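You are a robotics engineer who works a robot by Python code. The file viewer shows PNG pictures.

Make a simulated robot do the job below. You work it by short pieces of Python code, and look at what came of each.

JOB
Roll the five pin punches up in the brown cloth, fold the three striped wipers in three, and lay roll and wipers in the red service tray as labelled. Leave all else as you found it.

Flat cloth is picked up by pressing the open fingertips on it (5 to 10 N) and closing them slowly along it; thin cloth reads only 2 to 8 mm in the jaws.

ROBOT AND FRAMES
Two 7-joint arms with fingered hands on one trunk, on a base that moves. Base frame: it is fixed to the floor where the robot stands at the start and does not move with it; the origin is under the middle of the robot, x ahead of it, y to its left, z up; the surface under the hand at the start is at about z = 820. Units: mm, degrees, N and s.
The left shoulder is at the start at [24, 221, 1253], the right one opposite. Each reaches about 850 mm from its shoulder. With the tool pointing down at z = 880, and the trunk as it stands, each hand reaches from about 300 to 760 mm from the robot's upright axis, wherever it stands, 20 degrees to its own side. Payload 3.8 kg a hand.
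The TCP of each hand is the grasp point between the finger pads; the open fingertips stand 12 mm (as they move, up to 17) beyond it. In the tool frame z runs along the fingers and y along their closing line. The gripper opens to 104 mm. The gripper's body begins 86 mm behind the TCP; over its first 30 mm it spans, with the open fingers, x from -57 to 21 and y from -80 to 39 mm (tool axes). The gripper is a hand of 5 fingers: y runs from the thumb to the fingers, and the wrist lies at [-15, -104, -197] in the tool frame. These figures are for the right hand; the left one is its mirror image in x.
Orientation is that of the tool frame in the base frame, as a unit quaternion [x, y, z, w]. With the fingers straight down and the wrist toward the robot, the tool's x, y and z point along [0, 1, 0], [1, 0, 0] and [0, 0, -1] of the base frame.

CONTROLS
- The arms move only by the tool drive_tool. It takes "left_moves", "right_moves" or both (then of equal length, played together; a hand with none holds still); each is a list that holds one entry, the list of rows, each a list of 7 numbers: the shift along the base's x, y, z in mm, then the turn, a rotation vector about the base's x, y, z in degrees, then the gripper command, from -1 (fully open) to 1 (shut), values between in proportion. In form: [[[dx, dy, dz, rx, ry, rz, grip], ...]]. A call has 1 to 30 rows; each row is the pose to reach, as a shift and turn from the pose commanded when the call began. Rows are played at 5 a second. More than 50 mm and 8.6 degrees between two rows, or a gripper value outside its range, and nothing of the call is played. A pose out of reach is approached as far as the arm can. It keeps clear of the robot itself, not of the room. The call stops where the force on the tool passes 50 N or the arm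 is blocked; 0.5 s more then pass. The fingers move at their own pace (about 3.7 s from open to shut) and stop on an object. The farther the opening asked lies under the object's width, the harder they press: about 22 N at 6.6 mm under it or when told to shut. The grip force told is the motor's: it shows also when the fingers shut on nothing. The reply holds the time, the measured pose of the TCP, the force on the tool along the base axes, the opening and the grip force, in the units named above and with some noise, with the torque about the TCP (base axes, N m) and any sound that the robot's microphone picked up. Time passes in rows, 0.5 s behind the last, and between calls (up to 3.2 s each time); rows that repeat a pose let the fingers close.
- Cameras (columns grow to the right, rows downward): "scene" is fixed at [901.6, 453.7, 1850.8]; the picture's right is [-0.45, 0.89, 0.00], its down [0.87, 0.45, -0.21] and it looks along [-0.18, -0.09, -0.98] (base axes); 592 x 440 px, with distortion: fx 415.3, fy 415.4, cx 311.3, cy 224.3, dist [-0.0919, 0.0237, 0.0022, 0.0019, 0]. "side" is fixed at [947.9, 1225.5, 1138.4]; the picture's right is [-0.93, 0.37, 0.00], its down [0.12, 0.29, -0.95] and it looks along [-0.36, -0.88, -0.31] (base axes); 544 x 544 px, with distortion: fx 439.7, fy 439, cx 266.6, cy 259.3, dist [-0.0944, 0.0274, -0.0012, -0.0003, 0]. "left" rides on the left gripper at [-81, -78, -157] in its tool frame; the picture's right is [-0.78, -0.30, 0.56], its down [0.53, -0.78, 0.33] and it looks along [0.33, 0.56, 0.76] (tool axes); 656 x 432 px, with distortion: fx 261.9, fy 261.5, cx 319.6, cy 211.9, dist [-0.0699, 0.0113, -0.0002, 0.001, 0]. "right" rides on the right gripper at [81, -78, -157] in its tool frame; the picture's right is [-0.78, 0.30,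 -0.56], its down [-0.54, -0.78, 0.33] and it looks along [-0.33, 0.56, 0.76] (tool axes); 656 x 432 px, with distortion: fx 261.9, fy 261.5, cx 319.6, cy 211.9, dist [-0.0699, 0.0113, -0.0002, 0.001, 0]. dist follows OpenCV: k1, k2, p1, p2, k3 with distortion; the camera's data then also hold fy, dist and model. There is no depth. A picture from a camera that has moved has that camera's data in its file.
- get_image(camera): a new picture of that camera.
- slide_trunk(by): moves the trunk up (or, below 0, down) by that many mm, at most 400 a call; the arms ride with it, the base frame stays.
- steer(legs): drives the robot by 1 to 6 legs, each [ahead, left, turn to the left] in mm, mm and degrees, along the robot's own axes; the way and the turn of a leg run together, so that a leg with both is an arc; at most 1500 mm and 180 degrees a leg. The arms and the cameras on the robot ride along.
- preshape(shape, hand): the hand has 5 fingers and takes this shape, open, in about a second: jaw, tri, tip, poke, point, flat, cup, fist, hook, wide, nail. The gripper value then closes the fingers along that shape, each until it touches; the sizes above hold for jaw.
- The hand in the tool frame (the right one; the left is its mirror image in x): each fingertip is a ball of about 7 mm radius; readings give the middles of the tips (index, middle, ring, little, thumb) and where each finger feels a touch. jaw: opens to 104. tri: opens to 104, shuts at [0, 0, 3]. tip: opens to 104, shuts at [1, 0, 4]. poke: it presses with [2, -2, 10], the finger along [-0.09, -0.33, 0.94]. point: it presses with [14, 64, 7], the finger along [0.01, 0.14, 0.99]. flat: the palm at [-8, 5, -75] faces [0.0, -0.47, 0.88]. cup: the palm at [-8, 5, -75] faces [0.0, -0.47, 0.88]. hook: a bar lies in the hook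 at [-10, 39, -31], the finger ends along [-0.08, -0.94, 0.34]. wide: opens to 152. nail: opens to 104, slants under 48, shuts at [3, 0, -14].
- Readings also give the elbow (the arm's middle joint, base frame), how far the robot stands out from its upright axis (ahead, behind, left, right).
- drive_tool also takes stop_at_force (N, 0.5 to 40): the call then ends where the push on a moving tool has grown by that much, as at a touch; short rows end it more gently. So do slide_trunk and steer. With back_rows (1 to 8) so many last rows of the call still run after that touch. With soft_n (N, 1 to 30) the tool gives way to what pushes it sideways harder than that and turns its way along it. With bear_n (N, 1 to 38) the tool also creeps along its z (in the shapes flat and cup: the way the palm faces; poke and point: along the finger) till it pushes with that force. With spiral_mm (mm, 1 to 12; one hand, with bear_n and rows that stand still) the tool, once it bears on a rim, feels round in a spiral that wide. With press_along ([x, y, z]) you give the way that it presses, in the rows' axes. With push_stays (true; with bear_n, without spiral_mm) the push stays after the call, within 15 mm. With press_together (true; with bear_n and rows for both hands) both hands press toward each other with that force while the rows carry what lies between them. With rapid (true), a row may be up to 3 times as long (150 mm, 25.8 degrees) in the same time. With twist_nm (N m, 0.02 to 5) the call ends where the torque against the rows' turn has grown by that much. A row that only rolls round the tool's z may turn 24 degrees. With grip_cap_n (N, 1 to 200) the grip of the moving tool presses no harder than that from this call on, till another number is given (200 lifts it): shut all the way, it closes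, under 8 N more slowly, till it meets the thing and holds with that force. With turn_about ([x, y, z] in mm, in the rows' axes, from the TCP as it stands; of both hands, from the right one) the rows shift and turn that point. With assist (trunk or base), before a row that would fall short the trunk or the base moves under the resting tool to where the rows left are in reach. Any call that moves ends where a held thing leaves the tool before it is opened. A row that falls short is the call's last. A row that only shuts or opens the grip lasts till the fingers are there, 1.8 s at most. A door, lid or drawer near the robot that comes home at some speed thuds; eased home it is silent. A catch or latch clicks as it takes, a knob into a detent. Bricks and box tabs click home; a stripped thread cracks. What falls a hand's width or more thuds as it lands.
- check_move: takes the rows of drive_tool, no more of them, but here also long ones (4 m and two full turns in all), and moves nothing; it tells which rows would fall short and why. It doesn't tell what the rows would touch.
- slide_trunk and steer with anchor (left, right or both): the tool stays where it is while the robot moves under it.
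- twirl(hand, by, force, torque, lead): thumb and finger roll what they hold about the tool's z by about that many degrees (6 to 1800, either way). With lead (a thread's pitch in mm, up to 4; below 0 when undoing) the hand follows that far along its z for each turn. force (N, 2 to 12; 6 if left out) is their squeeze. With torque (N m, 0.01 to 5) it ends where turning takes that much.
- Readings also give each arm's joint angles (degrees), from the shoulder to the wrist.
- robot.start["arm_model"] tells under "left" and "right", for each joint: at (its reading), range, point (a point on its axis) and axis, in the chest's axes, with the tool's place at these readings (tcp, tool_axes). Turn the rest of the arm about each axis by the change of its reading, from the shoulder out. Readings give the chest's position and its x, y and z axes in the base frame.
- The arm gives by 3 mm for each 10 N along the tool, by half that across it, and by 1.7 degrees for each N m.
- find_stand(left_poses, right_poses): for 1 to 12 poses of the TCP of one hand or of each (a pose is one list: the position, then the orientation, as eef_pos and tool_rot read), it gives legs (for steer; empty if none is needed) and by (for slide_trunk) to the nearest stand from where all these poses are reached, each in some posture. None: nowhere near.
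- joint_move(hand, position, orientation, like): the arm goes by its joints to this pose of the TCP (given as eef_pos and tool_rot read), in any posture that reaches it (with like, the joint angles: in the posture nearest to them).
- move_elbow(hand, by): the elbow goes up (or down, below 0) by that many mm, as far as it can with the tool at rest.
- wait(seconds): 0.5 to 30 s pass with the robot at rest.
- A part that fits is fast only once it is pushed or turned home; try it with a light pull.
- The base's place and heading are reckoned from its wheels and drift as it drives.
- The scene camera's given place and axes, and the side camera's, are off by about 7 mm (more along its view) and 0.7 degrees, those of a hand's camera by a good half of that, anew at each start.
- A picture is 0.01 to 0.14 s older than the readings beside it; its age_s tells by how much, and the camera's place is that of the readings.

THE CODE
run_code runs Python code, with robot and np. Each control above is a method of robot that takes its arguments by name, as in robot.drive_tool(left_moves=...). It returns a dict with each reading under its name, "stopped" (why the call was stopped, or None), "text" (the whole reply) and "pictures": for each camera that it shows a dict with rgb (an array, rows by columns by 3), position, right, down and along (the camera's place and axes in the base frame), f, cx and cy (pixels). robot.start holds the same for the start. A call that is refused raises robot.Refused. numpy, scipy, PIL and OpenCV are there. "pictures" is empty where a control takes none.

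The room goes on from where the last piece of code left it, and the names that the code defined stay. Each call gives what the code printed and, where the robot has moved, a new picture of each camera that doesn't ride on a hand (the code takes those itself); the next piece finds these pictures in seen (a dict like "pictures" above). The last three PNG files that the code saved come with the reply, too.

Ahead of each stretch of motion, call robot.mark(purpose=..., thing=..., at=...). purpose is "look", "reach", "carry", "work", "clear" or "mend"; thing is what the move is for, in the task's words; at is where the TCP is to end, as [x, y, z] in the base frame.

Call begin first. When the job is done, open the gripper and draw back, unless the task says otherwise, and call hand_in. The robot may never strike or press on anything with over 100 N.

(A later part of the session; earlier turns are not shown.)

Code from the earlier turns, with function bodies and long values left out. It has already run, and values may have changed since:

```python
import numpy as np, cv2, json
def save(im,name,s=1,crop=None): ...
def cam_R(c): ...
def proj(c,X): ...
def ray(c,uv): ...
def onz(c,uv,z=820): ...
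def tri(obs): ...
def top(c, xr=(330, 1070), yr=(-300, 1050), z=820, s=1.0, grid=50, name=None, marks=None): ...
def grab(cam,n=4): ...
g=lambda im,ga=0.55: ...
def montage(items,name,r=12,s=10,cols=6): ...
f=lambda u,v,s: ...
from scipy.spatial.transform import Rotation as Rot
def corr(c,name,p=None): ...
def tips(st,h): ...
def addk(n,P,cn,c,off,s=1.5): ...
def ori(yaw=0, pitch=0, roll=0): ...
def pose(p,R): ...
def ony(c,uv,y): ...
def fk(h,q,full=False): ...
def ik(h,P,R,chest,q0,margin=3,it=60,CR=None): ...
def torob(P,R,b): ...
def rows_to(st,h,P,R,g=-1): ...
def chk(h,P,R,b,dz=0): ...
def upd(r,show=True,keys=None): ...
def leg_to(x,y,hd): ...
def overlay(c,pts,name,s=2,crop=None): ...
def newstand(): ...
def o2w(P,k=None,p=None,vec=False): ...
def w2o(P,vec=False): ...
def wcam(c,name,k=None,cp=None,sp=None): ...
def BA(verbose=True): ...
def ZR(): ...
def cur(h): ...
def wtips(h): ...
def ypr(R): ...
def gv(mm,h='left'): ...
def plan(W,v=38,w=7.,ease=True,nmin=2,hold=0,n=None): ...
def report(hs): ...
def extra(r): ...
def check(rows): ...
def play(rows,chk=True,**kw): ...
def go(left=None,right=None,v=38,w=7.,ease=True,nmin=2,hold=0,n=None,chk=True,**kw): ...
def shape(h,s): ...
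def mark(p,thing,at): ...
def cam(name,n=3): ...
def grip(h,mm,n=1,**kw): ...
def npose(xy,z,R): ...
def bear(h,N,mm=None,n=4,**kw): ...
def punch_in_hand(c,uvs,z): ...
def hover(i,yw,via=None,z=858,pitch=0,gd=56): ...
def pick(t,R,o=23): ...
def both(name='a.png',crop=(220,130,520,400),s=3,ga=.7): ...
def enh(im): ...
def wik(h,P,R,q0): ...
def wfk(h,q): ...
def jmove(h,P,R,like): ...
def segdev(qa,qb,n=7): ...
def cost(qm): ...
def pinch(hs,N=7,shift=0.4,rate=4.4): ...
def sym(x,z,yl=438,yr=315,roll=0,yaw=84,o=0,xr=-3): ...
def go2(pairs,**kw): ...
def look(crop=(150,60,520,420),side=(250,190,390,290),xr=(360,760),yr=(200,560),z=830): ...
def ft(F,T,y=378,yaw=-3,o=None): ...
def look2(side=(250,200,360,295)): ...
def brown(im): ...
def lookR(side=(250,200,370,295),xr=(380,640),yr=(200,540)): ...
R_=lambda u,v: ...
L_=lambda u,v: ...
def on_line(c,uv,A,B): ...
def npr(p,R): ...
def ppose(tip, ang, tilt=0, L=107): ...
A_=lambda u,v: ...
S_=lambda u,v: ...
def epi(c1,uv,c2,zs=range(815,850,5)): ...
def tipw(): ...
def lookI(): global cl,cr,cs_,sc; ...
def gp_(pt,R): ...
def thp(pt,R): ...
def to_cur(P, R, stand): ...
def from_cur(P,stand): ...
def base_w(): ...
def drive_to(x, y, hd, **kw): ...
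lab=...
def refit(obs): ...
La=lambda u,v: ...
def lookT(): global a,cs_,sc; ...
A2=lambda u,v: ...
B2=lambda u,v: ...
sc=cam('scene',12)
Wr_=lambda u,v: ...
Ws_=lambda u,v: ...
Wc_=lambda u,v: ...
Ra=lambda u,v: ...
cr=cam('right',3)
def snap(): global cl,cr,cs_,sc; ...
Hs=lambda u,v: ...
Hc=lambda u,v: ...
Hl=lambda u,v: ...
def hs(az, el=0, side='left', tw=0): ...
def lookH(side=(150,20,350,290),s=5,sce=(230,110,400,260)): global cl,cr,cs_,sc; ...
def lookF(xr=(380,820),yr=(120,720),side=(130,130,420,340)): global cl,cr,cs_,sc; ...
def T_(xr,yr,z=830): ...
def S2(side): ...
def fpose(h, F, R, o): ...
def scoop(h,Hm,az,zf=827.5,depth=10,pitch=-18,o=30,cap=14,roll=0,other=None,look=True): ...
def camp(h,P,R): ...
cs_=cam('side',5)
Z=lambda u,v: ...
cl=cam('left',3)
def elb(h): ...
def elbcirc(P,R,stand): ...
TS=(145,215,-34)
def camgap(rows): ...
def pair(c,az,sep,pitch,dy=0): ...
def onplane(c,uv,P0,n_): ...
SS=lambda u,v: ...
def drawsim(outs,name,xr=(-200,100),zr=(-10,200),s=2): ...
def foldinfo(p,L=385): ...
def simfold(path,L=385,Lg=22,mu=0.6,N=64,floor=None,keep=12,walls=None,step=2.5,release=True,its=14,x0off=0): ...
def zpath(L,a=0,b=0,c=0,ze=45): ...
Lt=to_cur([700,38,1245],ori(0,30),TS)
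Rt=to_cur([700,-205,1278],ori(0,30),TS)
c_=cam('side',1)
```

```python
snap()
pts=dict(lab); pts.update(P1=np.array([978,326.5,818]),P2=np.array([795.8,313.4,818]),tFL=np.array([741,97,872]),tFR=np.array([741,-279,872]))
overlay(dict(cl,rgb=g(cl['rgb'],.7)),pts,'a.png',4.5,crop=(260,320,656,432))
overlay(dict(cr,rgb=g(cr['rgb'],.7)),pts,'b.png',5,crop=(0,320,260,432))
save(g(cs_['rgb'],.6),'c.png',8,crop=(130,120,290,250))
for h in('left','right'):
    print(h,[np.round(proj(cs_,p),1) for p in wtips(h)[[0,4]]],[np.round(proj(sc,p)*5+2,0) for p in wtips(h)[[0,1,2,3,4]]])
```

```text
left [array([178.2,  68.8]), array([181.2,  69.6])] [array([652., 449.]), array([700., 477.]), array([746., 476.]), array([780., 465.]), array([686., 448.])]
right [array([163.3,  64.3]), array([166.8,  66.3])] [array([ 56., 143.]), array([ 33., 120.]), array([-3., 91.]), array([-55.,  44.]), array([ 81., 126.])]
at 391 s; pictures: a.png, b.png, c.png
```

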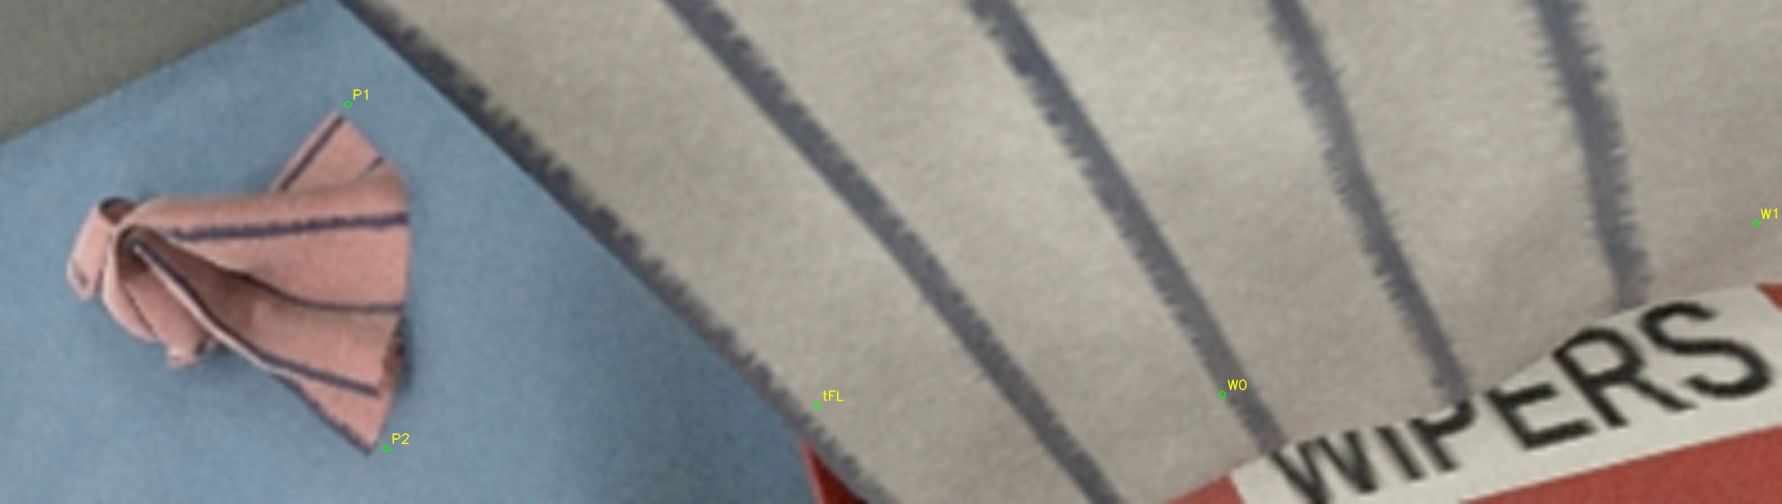

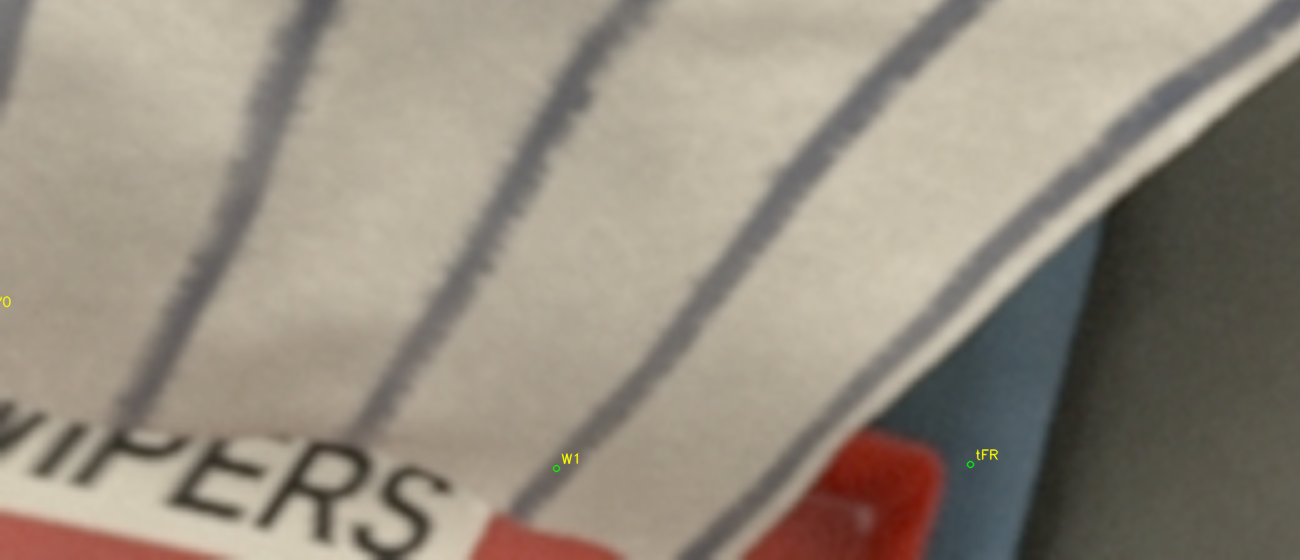

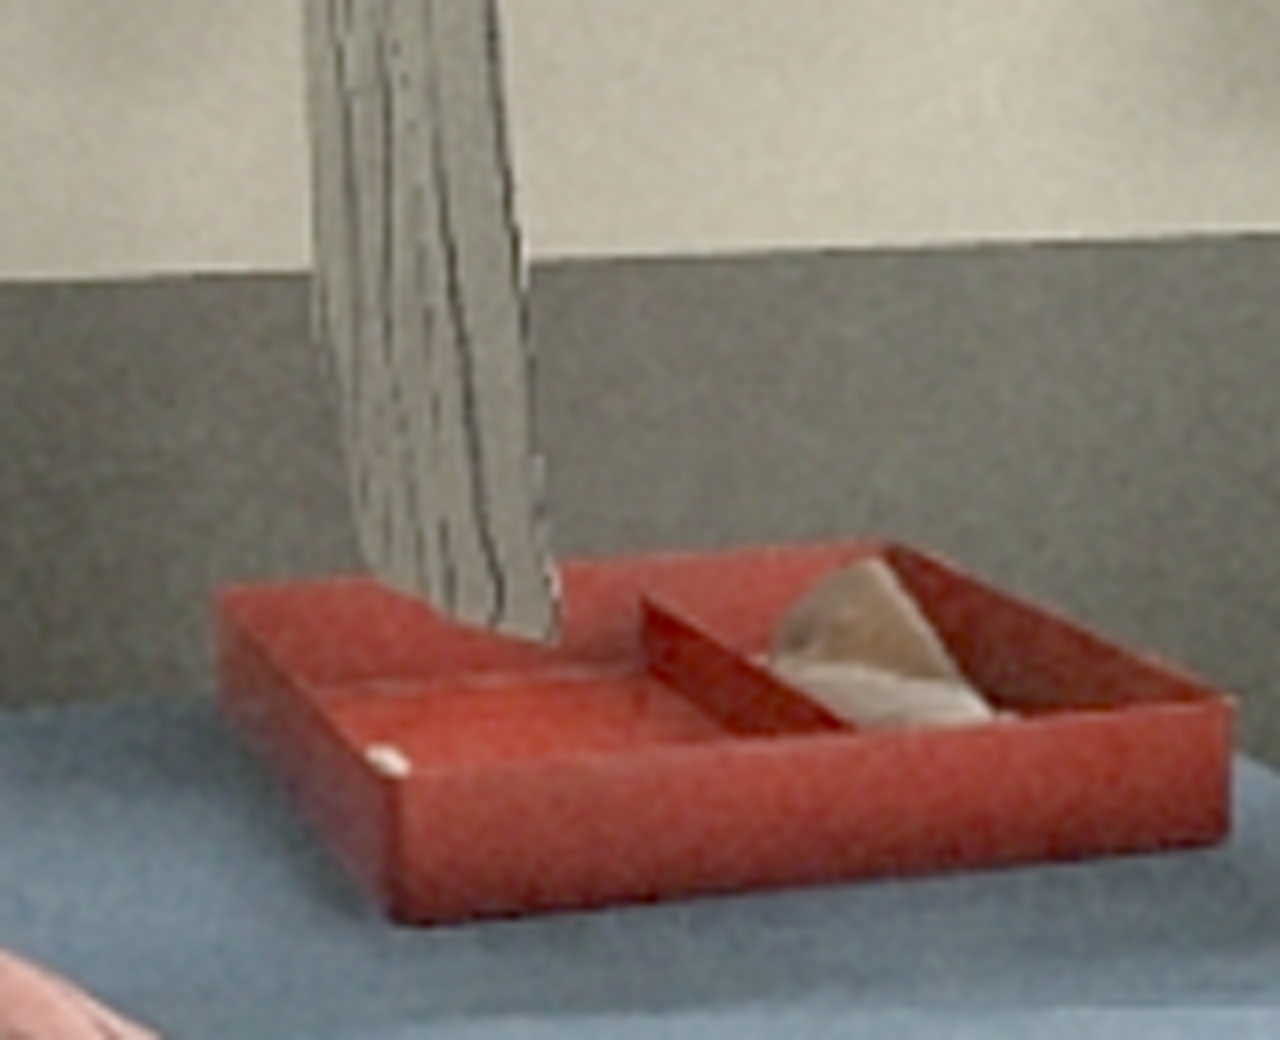

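```python
ZL=lambda u,v:(260+(u+.5)/4.5-.5,320+(v+.5)/4.5-.5); ZRr=lambda u,v:((u+.5)/5-.5,320+(v+.5)/5-.5)
refit([(cl,ZL(338,110),[978,326.5,818]),(cl,ZL(370,455),[795.8,313.4,818]),(cr,ZRr(945,452),[741,-279,872]),(cl,ZL(800,425),[741,97,872])])
snap(); print(base_w(),cur('left')[0],cur('right')[0])
for uv in [(1225,475),(1758,285)]: print('label edge',onz(cl,ZL(*uv),820))
print('label edge',onz(cr,ZRr(492,512),820),onz(cr,ZRr(0,512),820))
print(tri([(cl,ZL(1455,400)),(cr,ZRr(130,428))]),tri([(cl,ZL(1632,305)),(cr,ZRr(360,438))]))
overlay(dict(cl,rgb=g(cl['rgb'],.7)),pts,'a.png',4.5,crop=(260,320,656,432))
overlay(dict(cr,rgb=g(cr['rgb'],.7)),pts,'b.png',5,crop=(0,320,260,432))
save(g(sc['rgb'],.7),'c.png',8,crop=(70,80,240,200))
```

```text
corr [ 1.3 -7.2 -0.1] res [ 0.5 -1.6  0.8  0.9  1.7  0.8 -3.  -0.2 -0.3]
[149.6 207.  -34.7] [ 702.6   26.4 1245. ] [ 698.5 -218.4 1277.7]
label edge [708.4 -13.9 820. ]
label edge [ 715.  -165.7  820. ]
label edge [ 713.8 -166.8  820. ] [690.5 -61.2 820. ]
(array([694.4, -79. , 878.1]), [array([-1. , -1.3]), array([-0.9,  1.3])]) (array([ 698.1, -125.2,  894.8]), [array([-2. , -2.2]), array([-1.2,  2.1])])
at 391 s; pictures: a.png, b.png, c.png
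```

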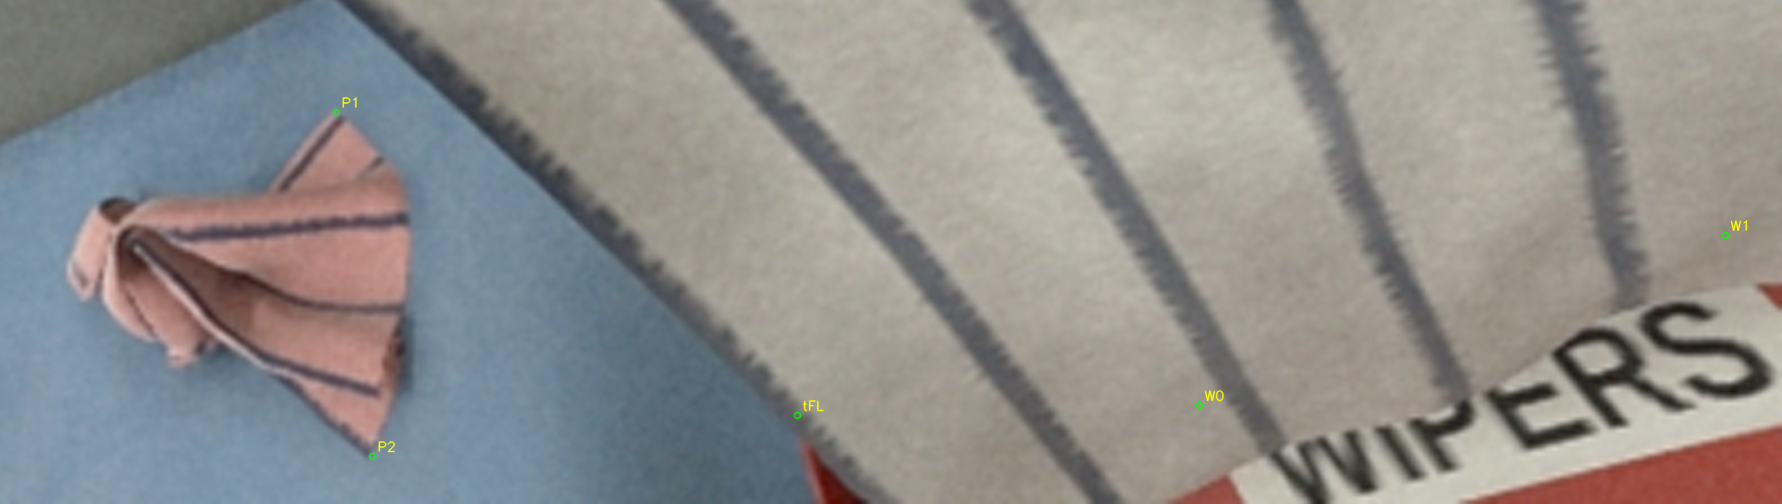

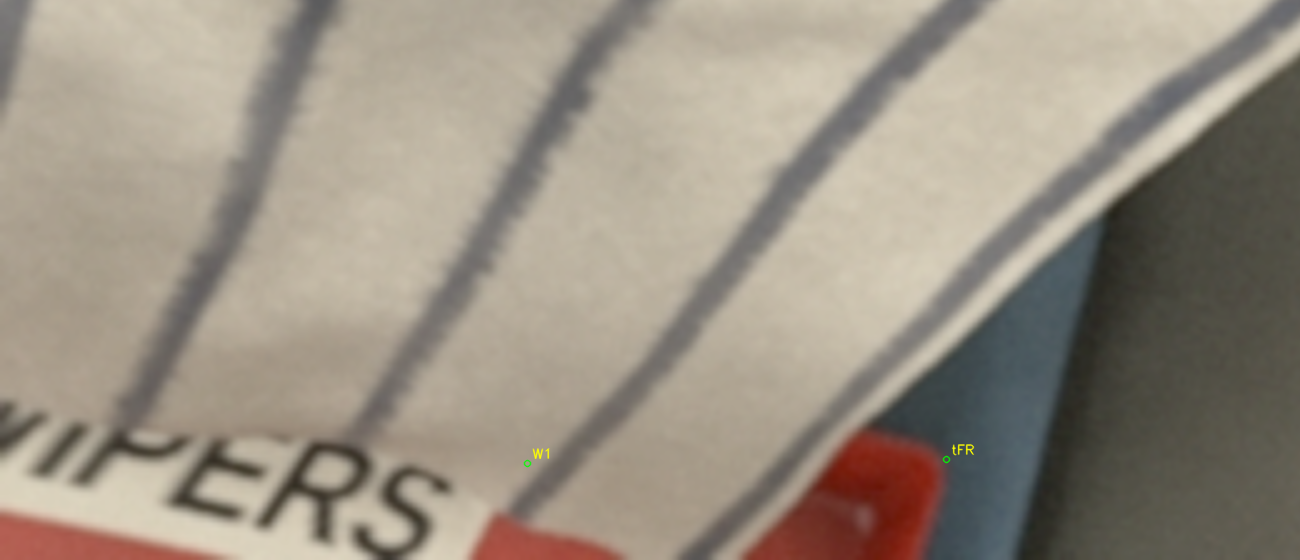

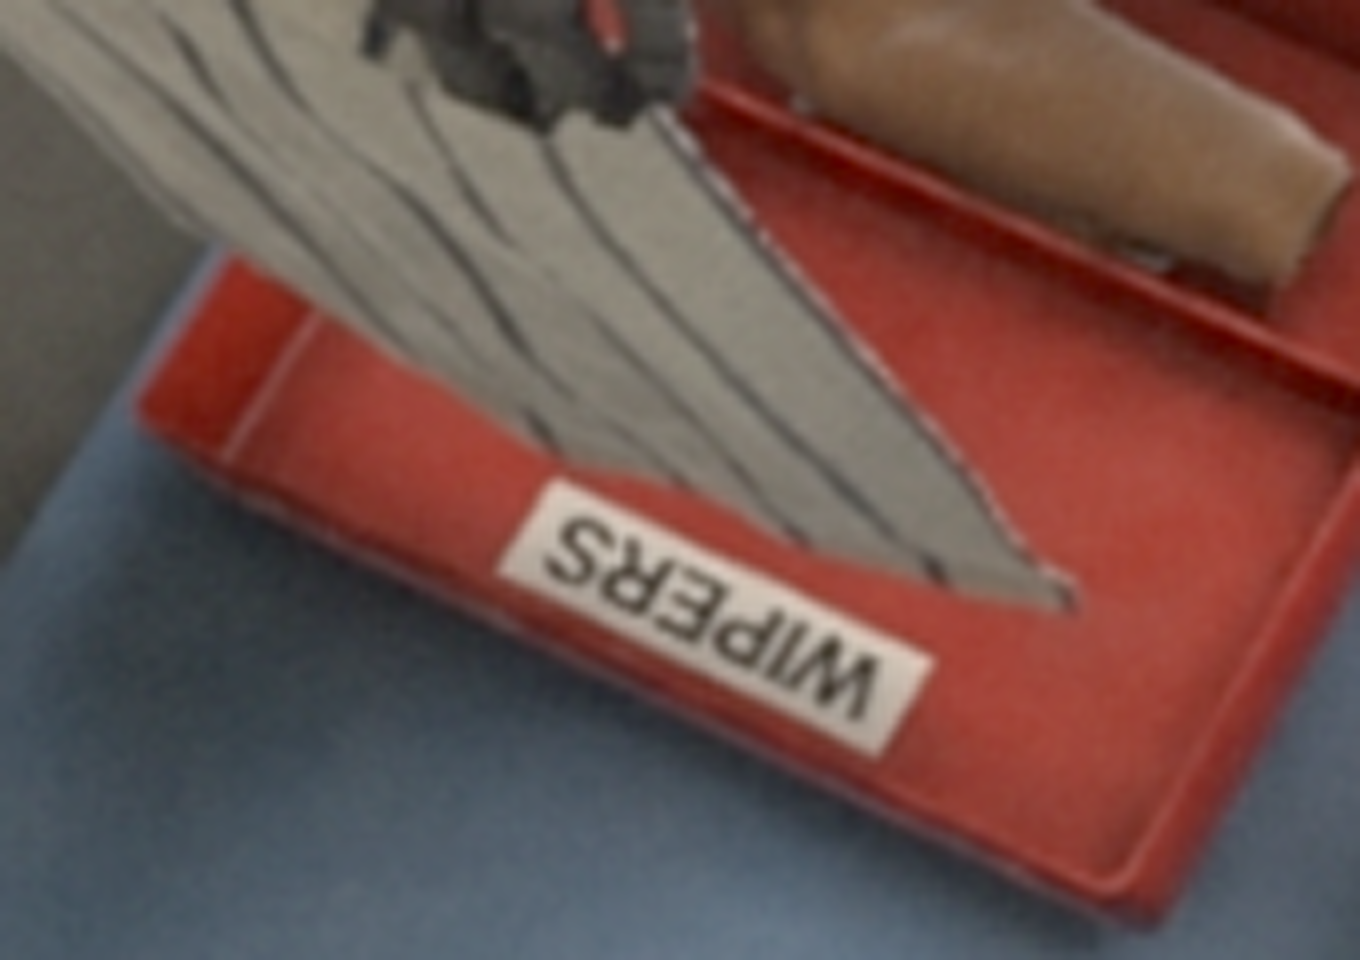

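```python
ZS=lambda u,v:(70+(u+.5)/8-.5,80+(v+.5)/8-.5); ZD=lambda u,v:(130+(u+.5)/8-.5,120+(v+.5)/8-.5)
print(7,tri([(sc,ZS(1075,608)),(cs_,ZD(555,645))]))
print(6,tri([(sc,ZS(942,585)),(cs_,ZD(495,630))]))
print(5,tri([(sc,ZS(812,548)),(cs_,ZD(450,618)),(cl,ZL(1278,447))]))
print(4,tri([(sc,ZS(695,490)),(cl,ZL(1455,400)),(cr,ZRr(130,428))]))
print(3,tri([(sc,ZS(560,455)),(cl,ZL(1632,305)),(cr,ZRr(360,438))]))
print(2,tri([(sc,ZS(415,365)),(cr,ZRr(515,517))]))
```

```text
7 (array([672.8,  51.1, 901.2]), [array([ 0., -0.]), array([-0.,  0.])])
6 (array([684.2,   9.6, 900.1]), [array([-0.1,  0.1]), array([ 0.1, -0. ])])
5 (array([690.1, -35.2, 896.8]), [array([-0., -0.]), array([0.4, 0.1]), array([-0.5, -1.2])])
4 (array([689.4, -79.5, 895.2]), [array([0. , 0.1]), array([ 0.3, -1.7]), array([-2.4,  1.3])])
3 (array([ 697.8, -125.1,  895.7]), [array([-0.,  0.]), array([-1.9, -2.2]), array([-1.3,  2.1])])
2 (array([ 691.9, -169.4,  912.9]), [array([ 2. , -0.5]), array([ 4.6, -3. ])])
at 391 s; pictures: none, as the robot has not moved
```

```python
def zway(x0,zf,L=380,T=128,offx=12,dL=33,dR=0,yl=34,yr=-210,pitch=30,b=10,c=8,ze=46):
    pts=[(0,L+12),(-6,L-4),(-55,L-38),(-(T-22),L-(T-12)),(-(T-35),L-(T+22)),(-8+b,L-2*T+26+c),(-8+b,L-2*T+2+c),(-60,L-2*T-38),(-(T-17),ze)]
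    ang=[0,0,0,0,0,0,0,35,60]; ox=[1,1,1,1,1,1,1,.8,.4]; W={'left':[],'right':[]}
    for (x,z),a,o in zip(pts,ang,ox):
        for h,d,y in(('left',dL,yl),('right',dR,yr)):
            W[h].append((np.array([x0+x+offx*o+d*np.sin(np.radians(a)),y,zf+z-d*np.cos(np.radians(a))*(0.7 if a==60 else 1)]),ori(0,pitch),None))
    return W
ZW=zway(722,820)
for h in ZW: print(np.array([w[0] for w in ZW[h]]))
sub=lambda W,i,j:{h:w[i:j] for h,w in W.items()}
print(check(plan(ZW,v=18)))
mark('work','fold white wiper in three',ZW['right'][3][0])
go(**sub(ZW,0,4),v=13)
lookT()
```

```text
[[ 734.    34.  1179. ]
 [ 728.    34.  1163. ]
 [ 679.    34.  1129. ]
 [ 628.    34.  1051. ]
 [ 641.    34.  1017. ]
 [ 736.    34.   945. ]
 [ 736.    34.   921. ]
 [ 690.5   34.   879. ]
 [ 644.4   34.   854.5]]
[[ 734.  -210.  1212. ]
 [ 728.  -210.  1196. ]
 [ 679.  -210.  1162. ]
 [ 628.  -210.  1084. ]
 [ 641.  -210.  1050. ]
 [ 736.  -210.   978. ]
 [ 736.  -210.   954. ]
 [ 671.6 -210.   906. ]
 [ 615.8 -210.   866. ]]
every row is in reach
  > left joints allow a turn about the tool's z of: [290.0, -50.0]
  > right joints allow a turn about the tool's z of: [190.0, 0.0]
left W [ 629.1   34.2 1051.6] ypr [ 0.1 29.8 -0.2] F [0.0, -1.7, 0.9] open 0.0 gf 13.9 q [89, 33, -100, 120, 22, -115, 113] elb [ 584.  345. 1228.]
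right W [ 628.1 -209.  1083.7] ypr [-0.  30.   0.2] F [0.3, 0.5, -0.1] open 0.0 gf 13.8 q [82, 47, -83, 95, 54, -26, 32] elb [ 120. -273. 1210.]
at 396 s; pictures: scene, side, a.png, c.png, b.png
```

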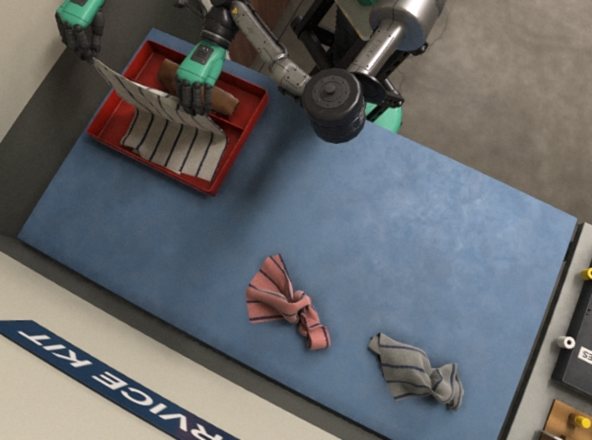

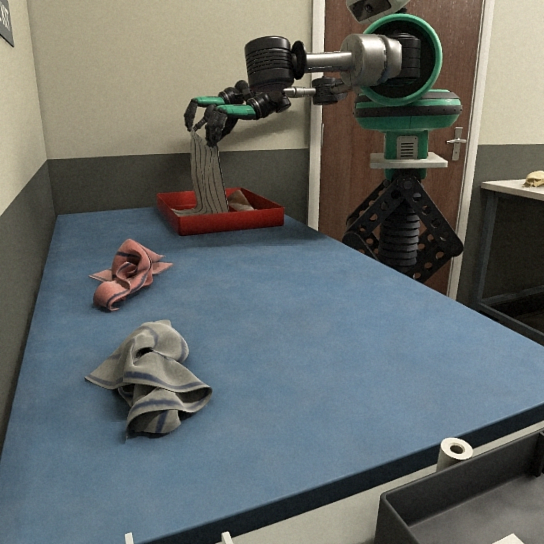

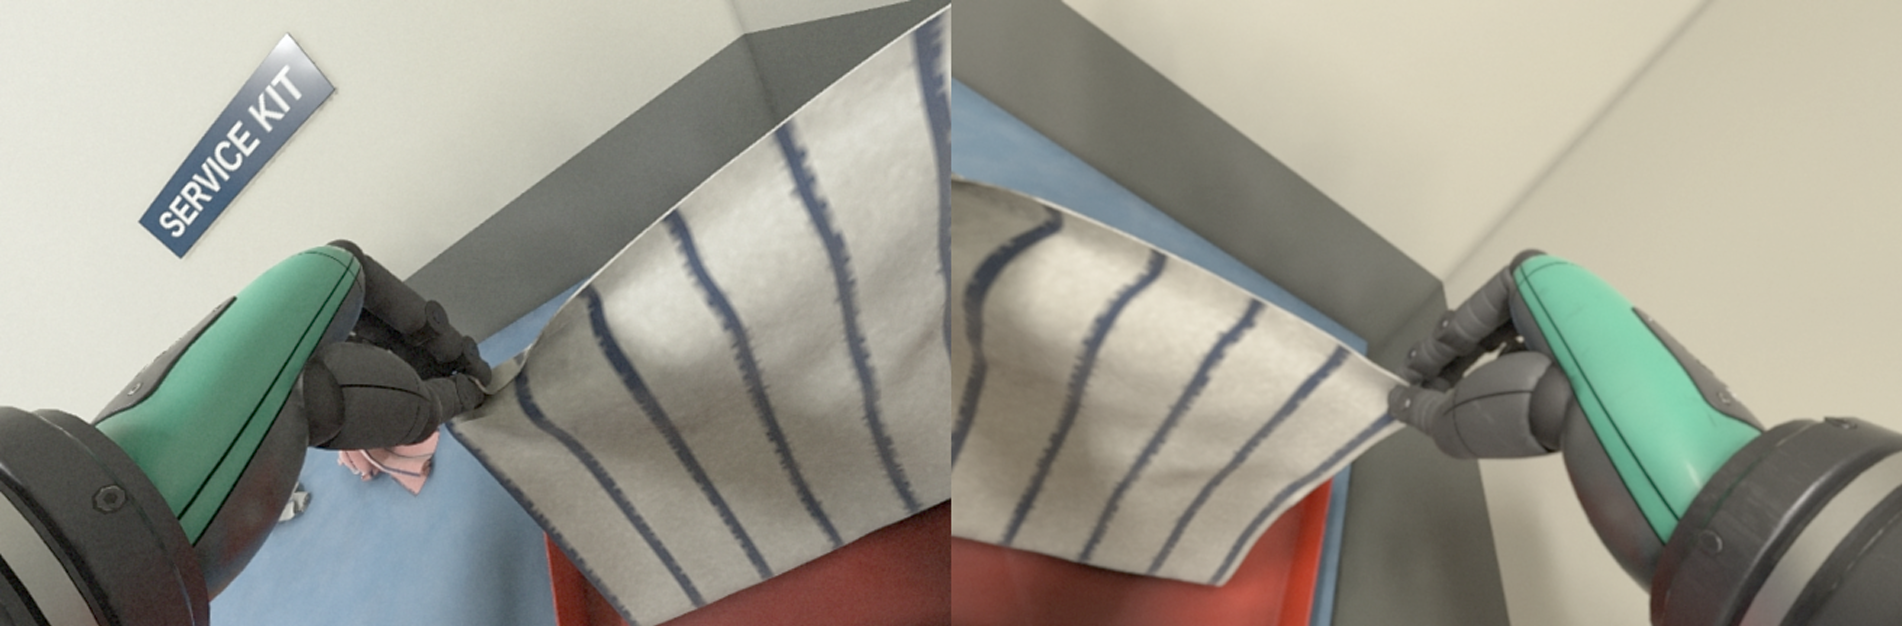

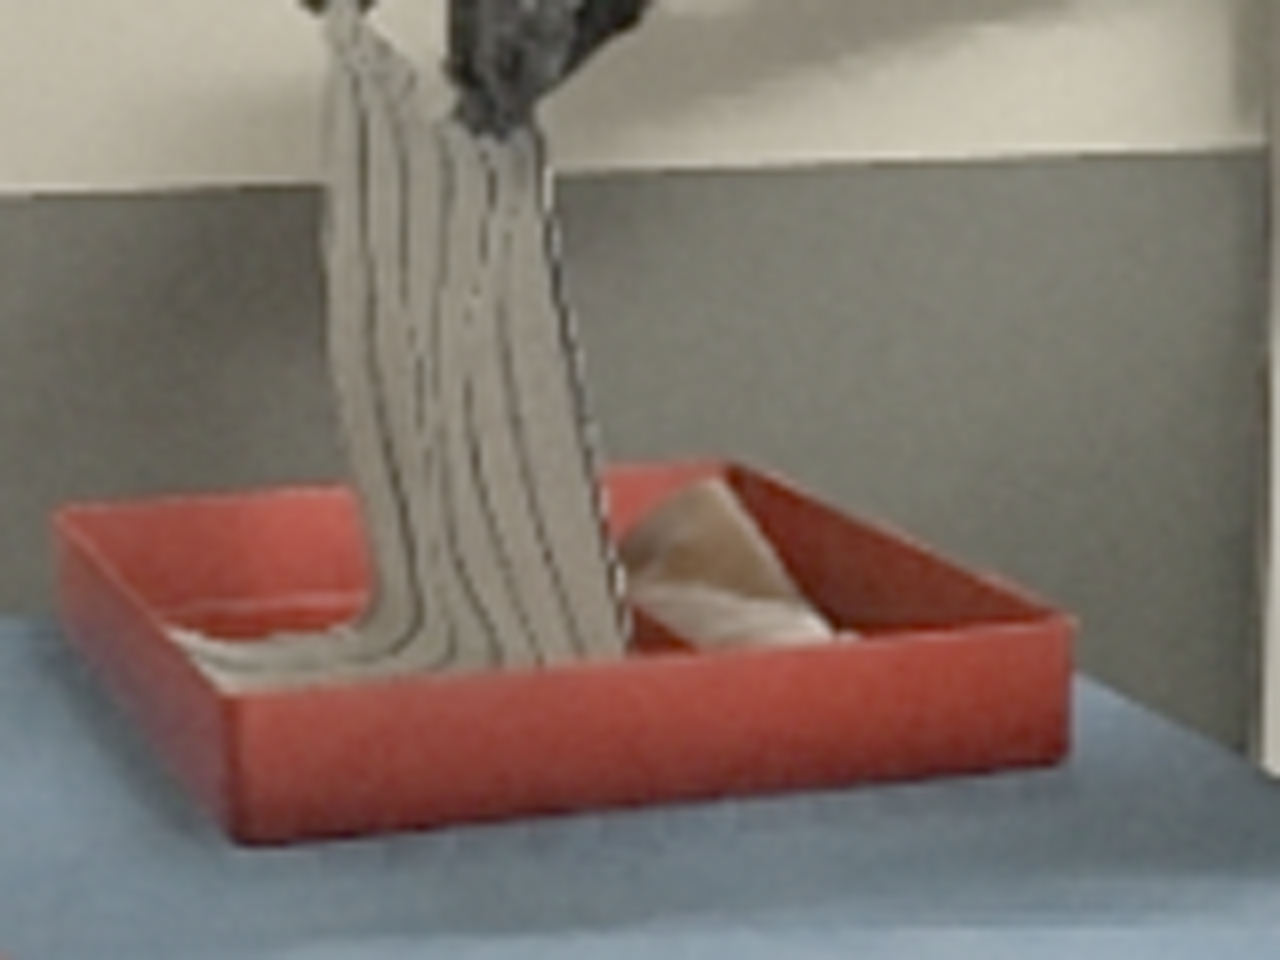

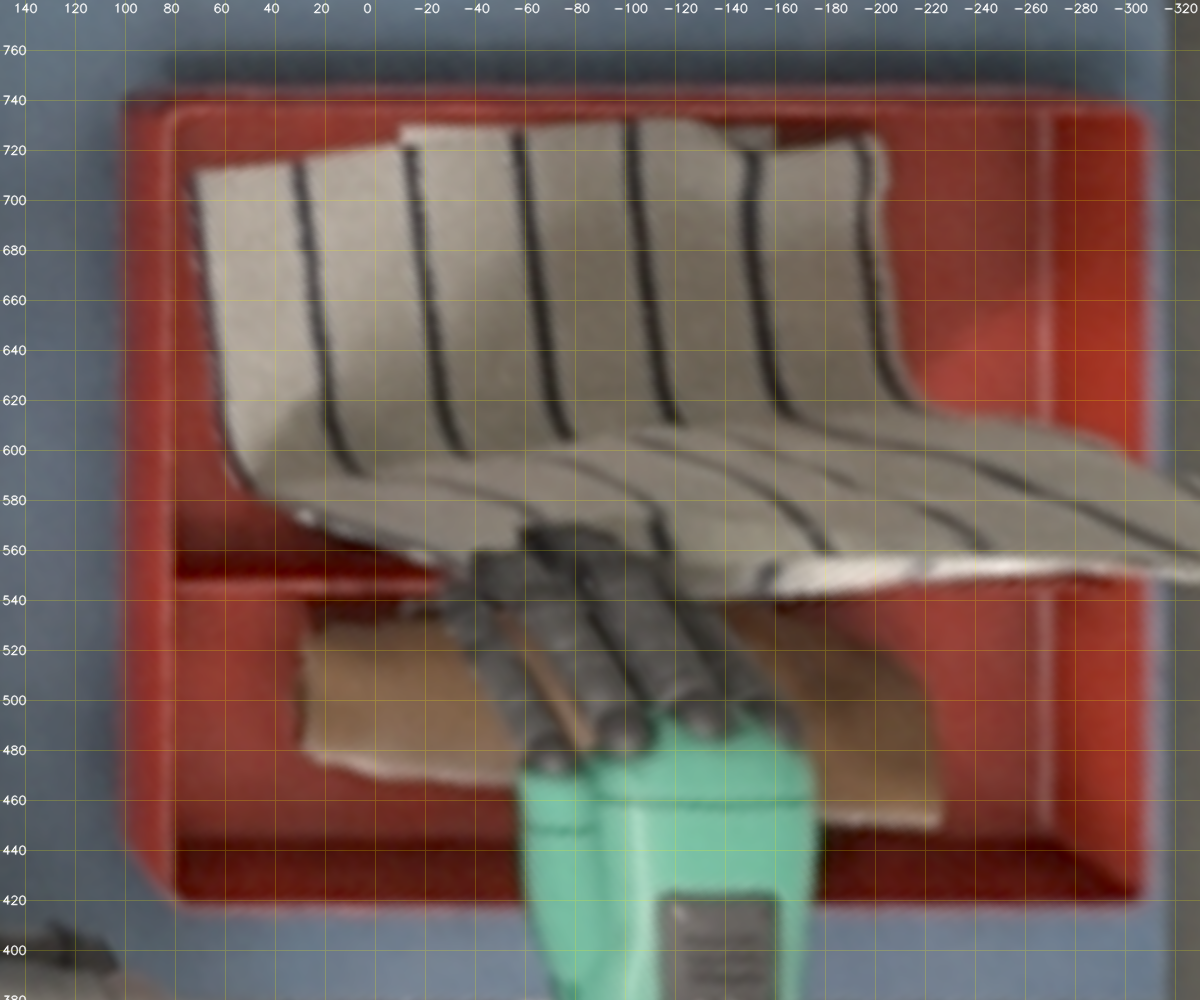

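```python
def rotW(W,ang,c,sh=(0,0,0)):
    Z=Rot.from_euler('z',ang,degrees=True); c=np.r_[c,0]
    return {h:[(Z.apply(P-c)+c+sh,R,o) for P,R,o in w] for h,w in W.items()}
ZW2=rotW(ZW,5,(610,-88),(-4,0,0))
for h in ZW2: print(np.array([w[0] for w in ZW2[h]])[4:])
mark('work','fold white wiper in three',ZW2['right'][6][0])
go(**sub(ZW2,4,7),v=14)
lookT()
```

```text
[[ 626.2   36.2 1017. ]
 [ 720.9   44.5  945. ]
 [ 720.9   44.5  921. ]
 [ 675.6   40.6  879. ]
 [ 629.6   36.5  854.5]]
[[ 647.5 -206.8 1050. ]
 [ 742.2 -198.6  978. ]
 [ 742.2 -198.6  954. ]
 [ 678.  -204.2  906. ]
 [ 622.4 -209.   866. ]]
  > left joints allow a turn about the tool's z of: [100.0, -80.0]
  > right joints allow a turn about the tool's z of: [0.0, 0.0]
left W [720.4  45.1 920.5] ypr [ 0.1 30.2  0. ] F [0.2, -2.1, 1.2] open 0.0 gf 14.1 q [80, 35, -110, 100, 10, -94, 118] elb [ 578.  358. 1181.]
right W [ 742.2 -199.   954.6] ypr [ 0.1 30.2 -0.1] F [0.1, 1.0, -0.3] open 0.0 gf 14.2 q [79, 17, -98, 52, 68, -5, 19] elb [ 246. -194. 1175.]
at 400 s; pictures: scene, side, a.png, c.png, b.png
```

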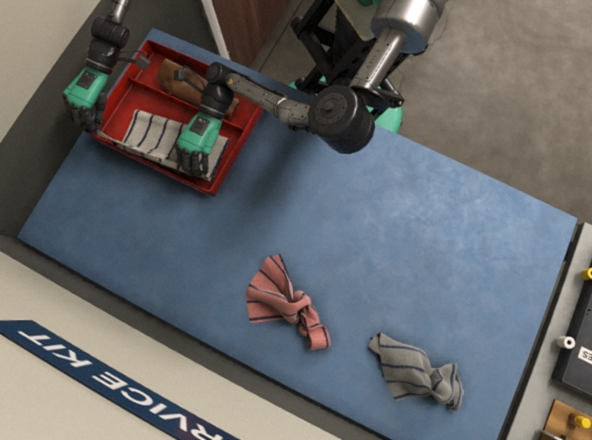

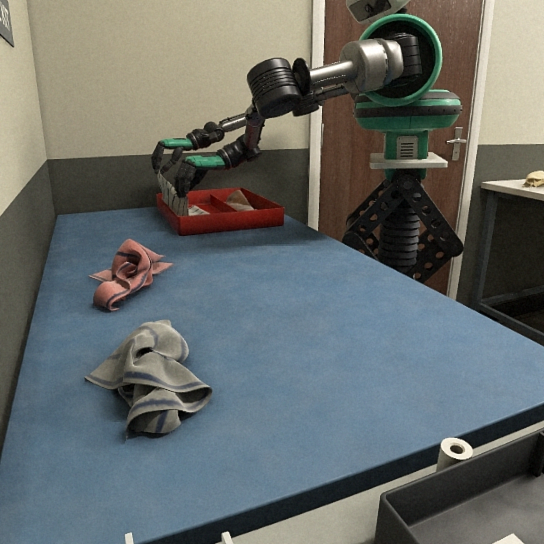

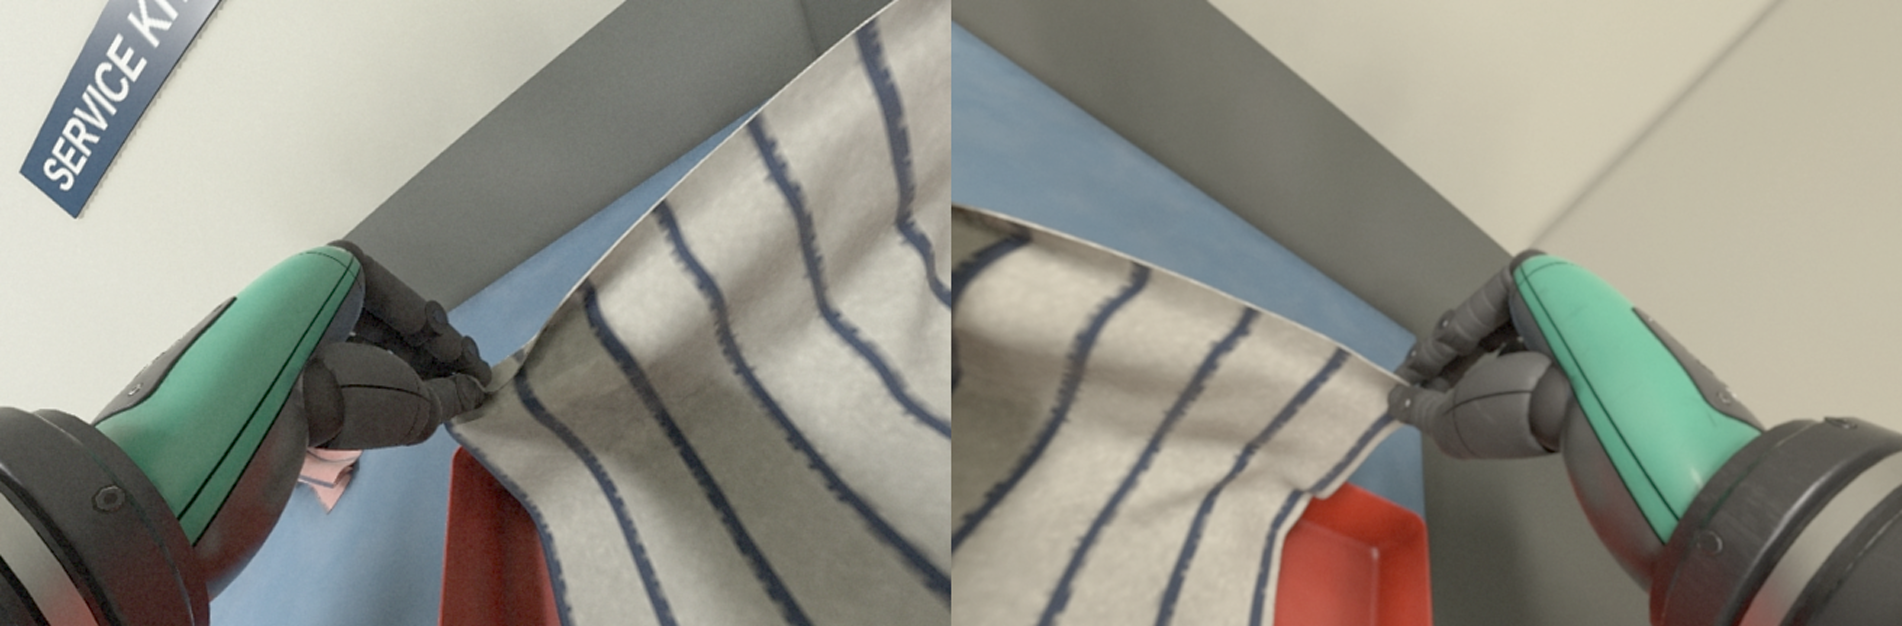

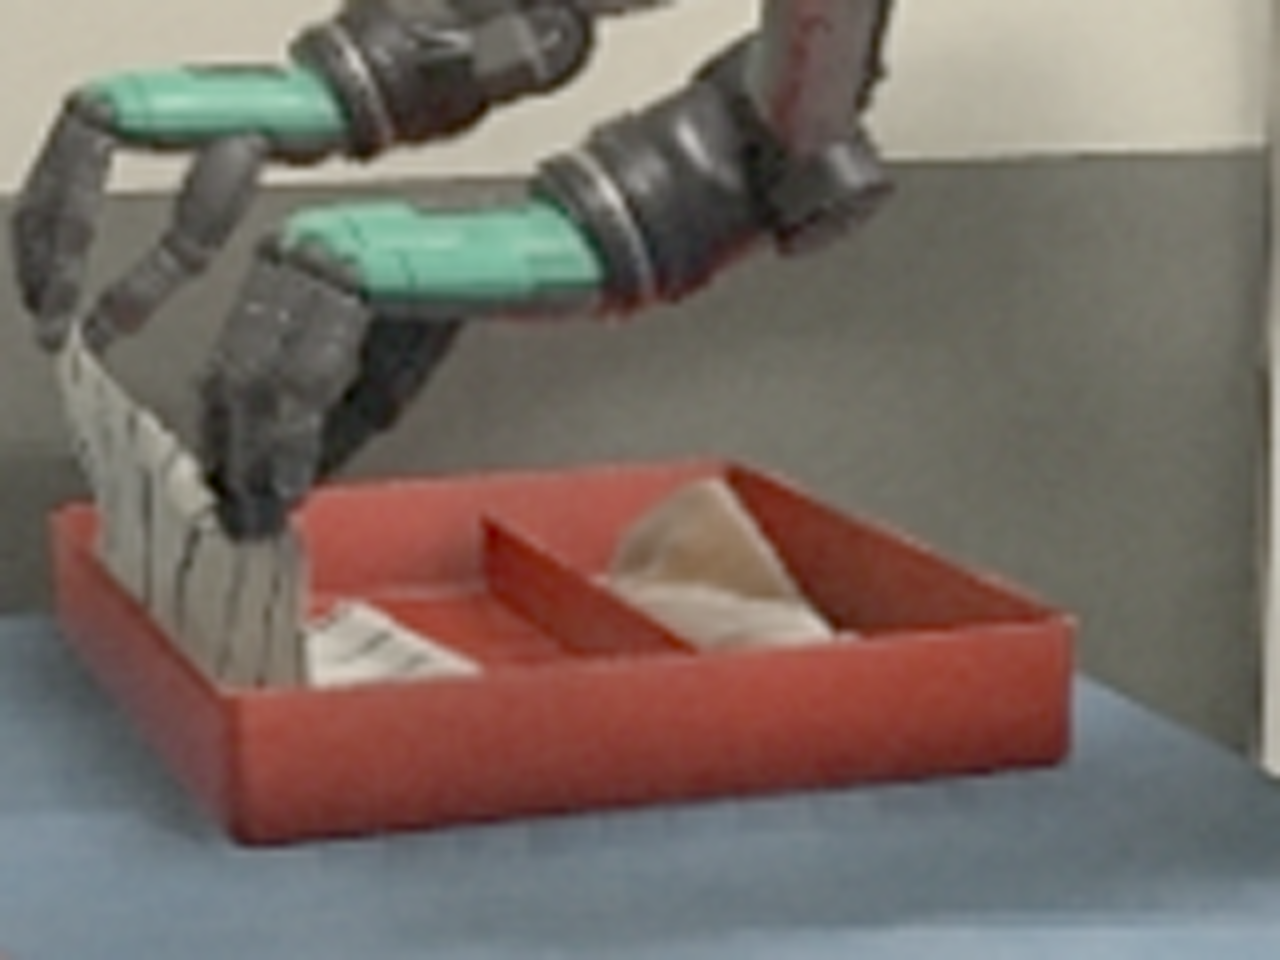

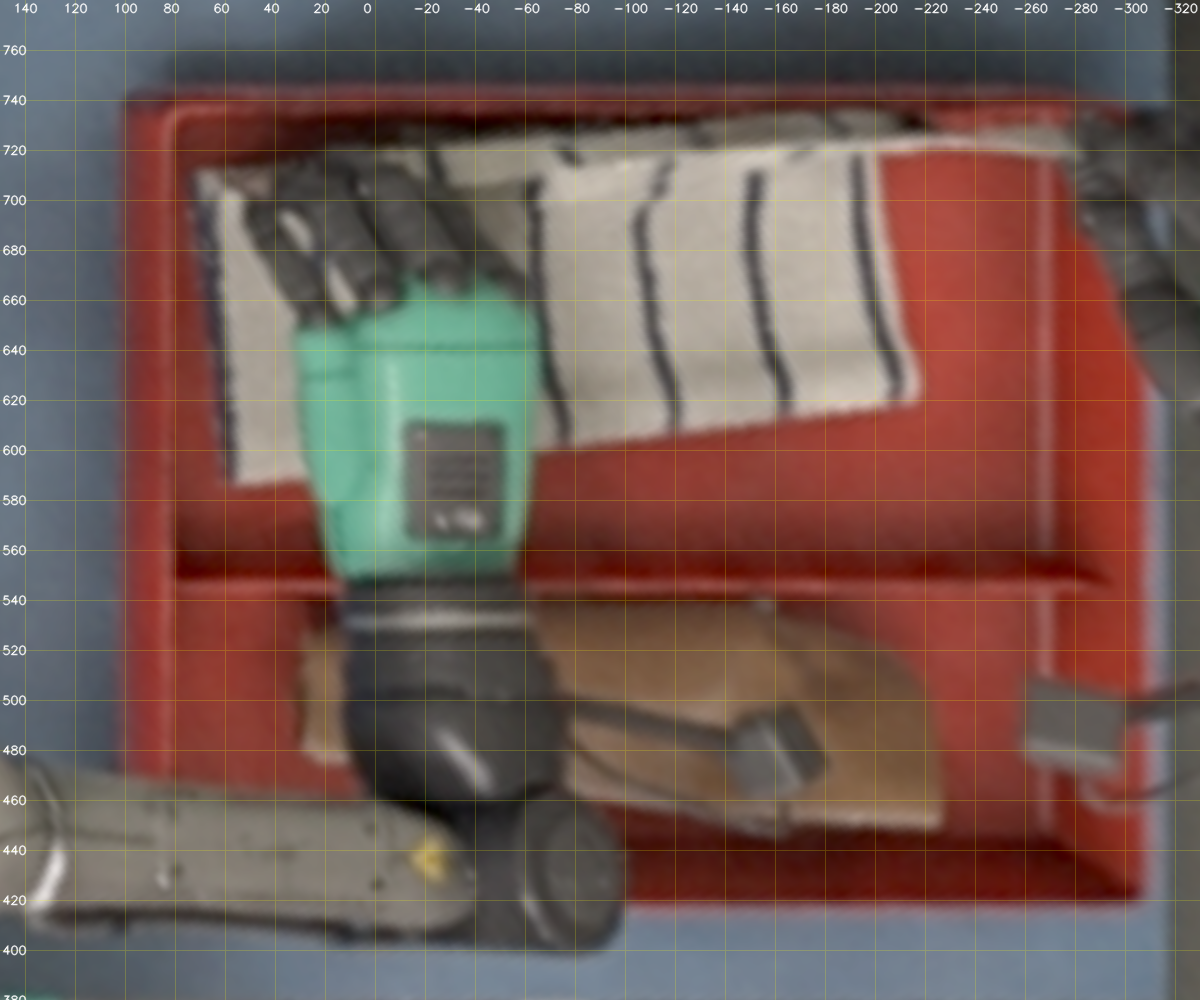

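```python
W=sub(ZW2,7,9)
W['left'][-1]=(np.array([624,36.5,856.]),ori(0,30),None); W['right'][-1]=(np.array([627,-208,866.]),ori(0,30),None)
mark('work','fold white wiper in three',W['right'][-1][0])
go(**W,v=14)
lookT()
```

```text
> left joints allow a turn about the tool's z of: [110.0, -50.0]
  > right joints allow a turn about the tool's z of: [80.0, 0.0]
left W [624.   36.2 856.5] ypr [ 0.1 30.2  0. ] F [0.4, -1.3, 0.9] open 0.0 gf 13.8 q [70, 25, -113, 100, 7, -105, 127] elb [ 556.  317. 1133.]
right W [ 626.9 -208.   865.8] ypr [-0.  29.9 -0.4] F [0.4, 0.1, -0.1] open 0.0 gf 14.6 q [50, 35, -71, 75, 35, -9, 24] elb [ 131. -219. 1085.]
at 403 s; pictures: scene, side, a.png, c.png, b.png
```

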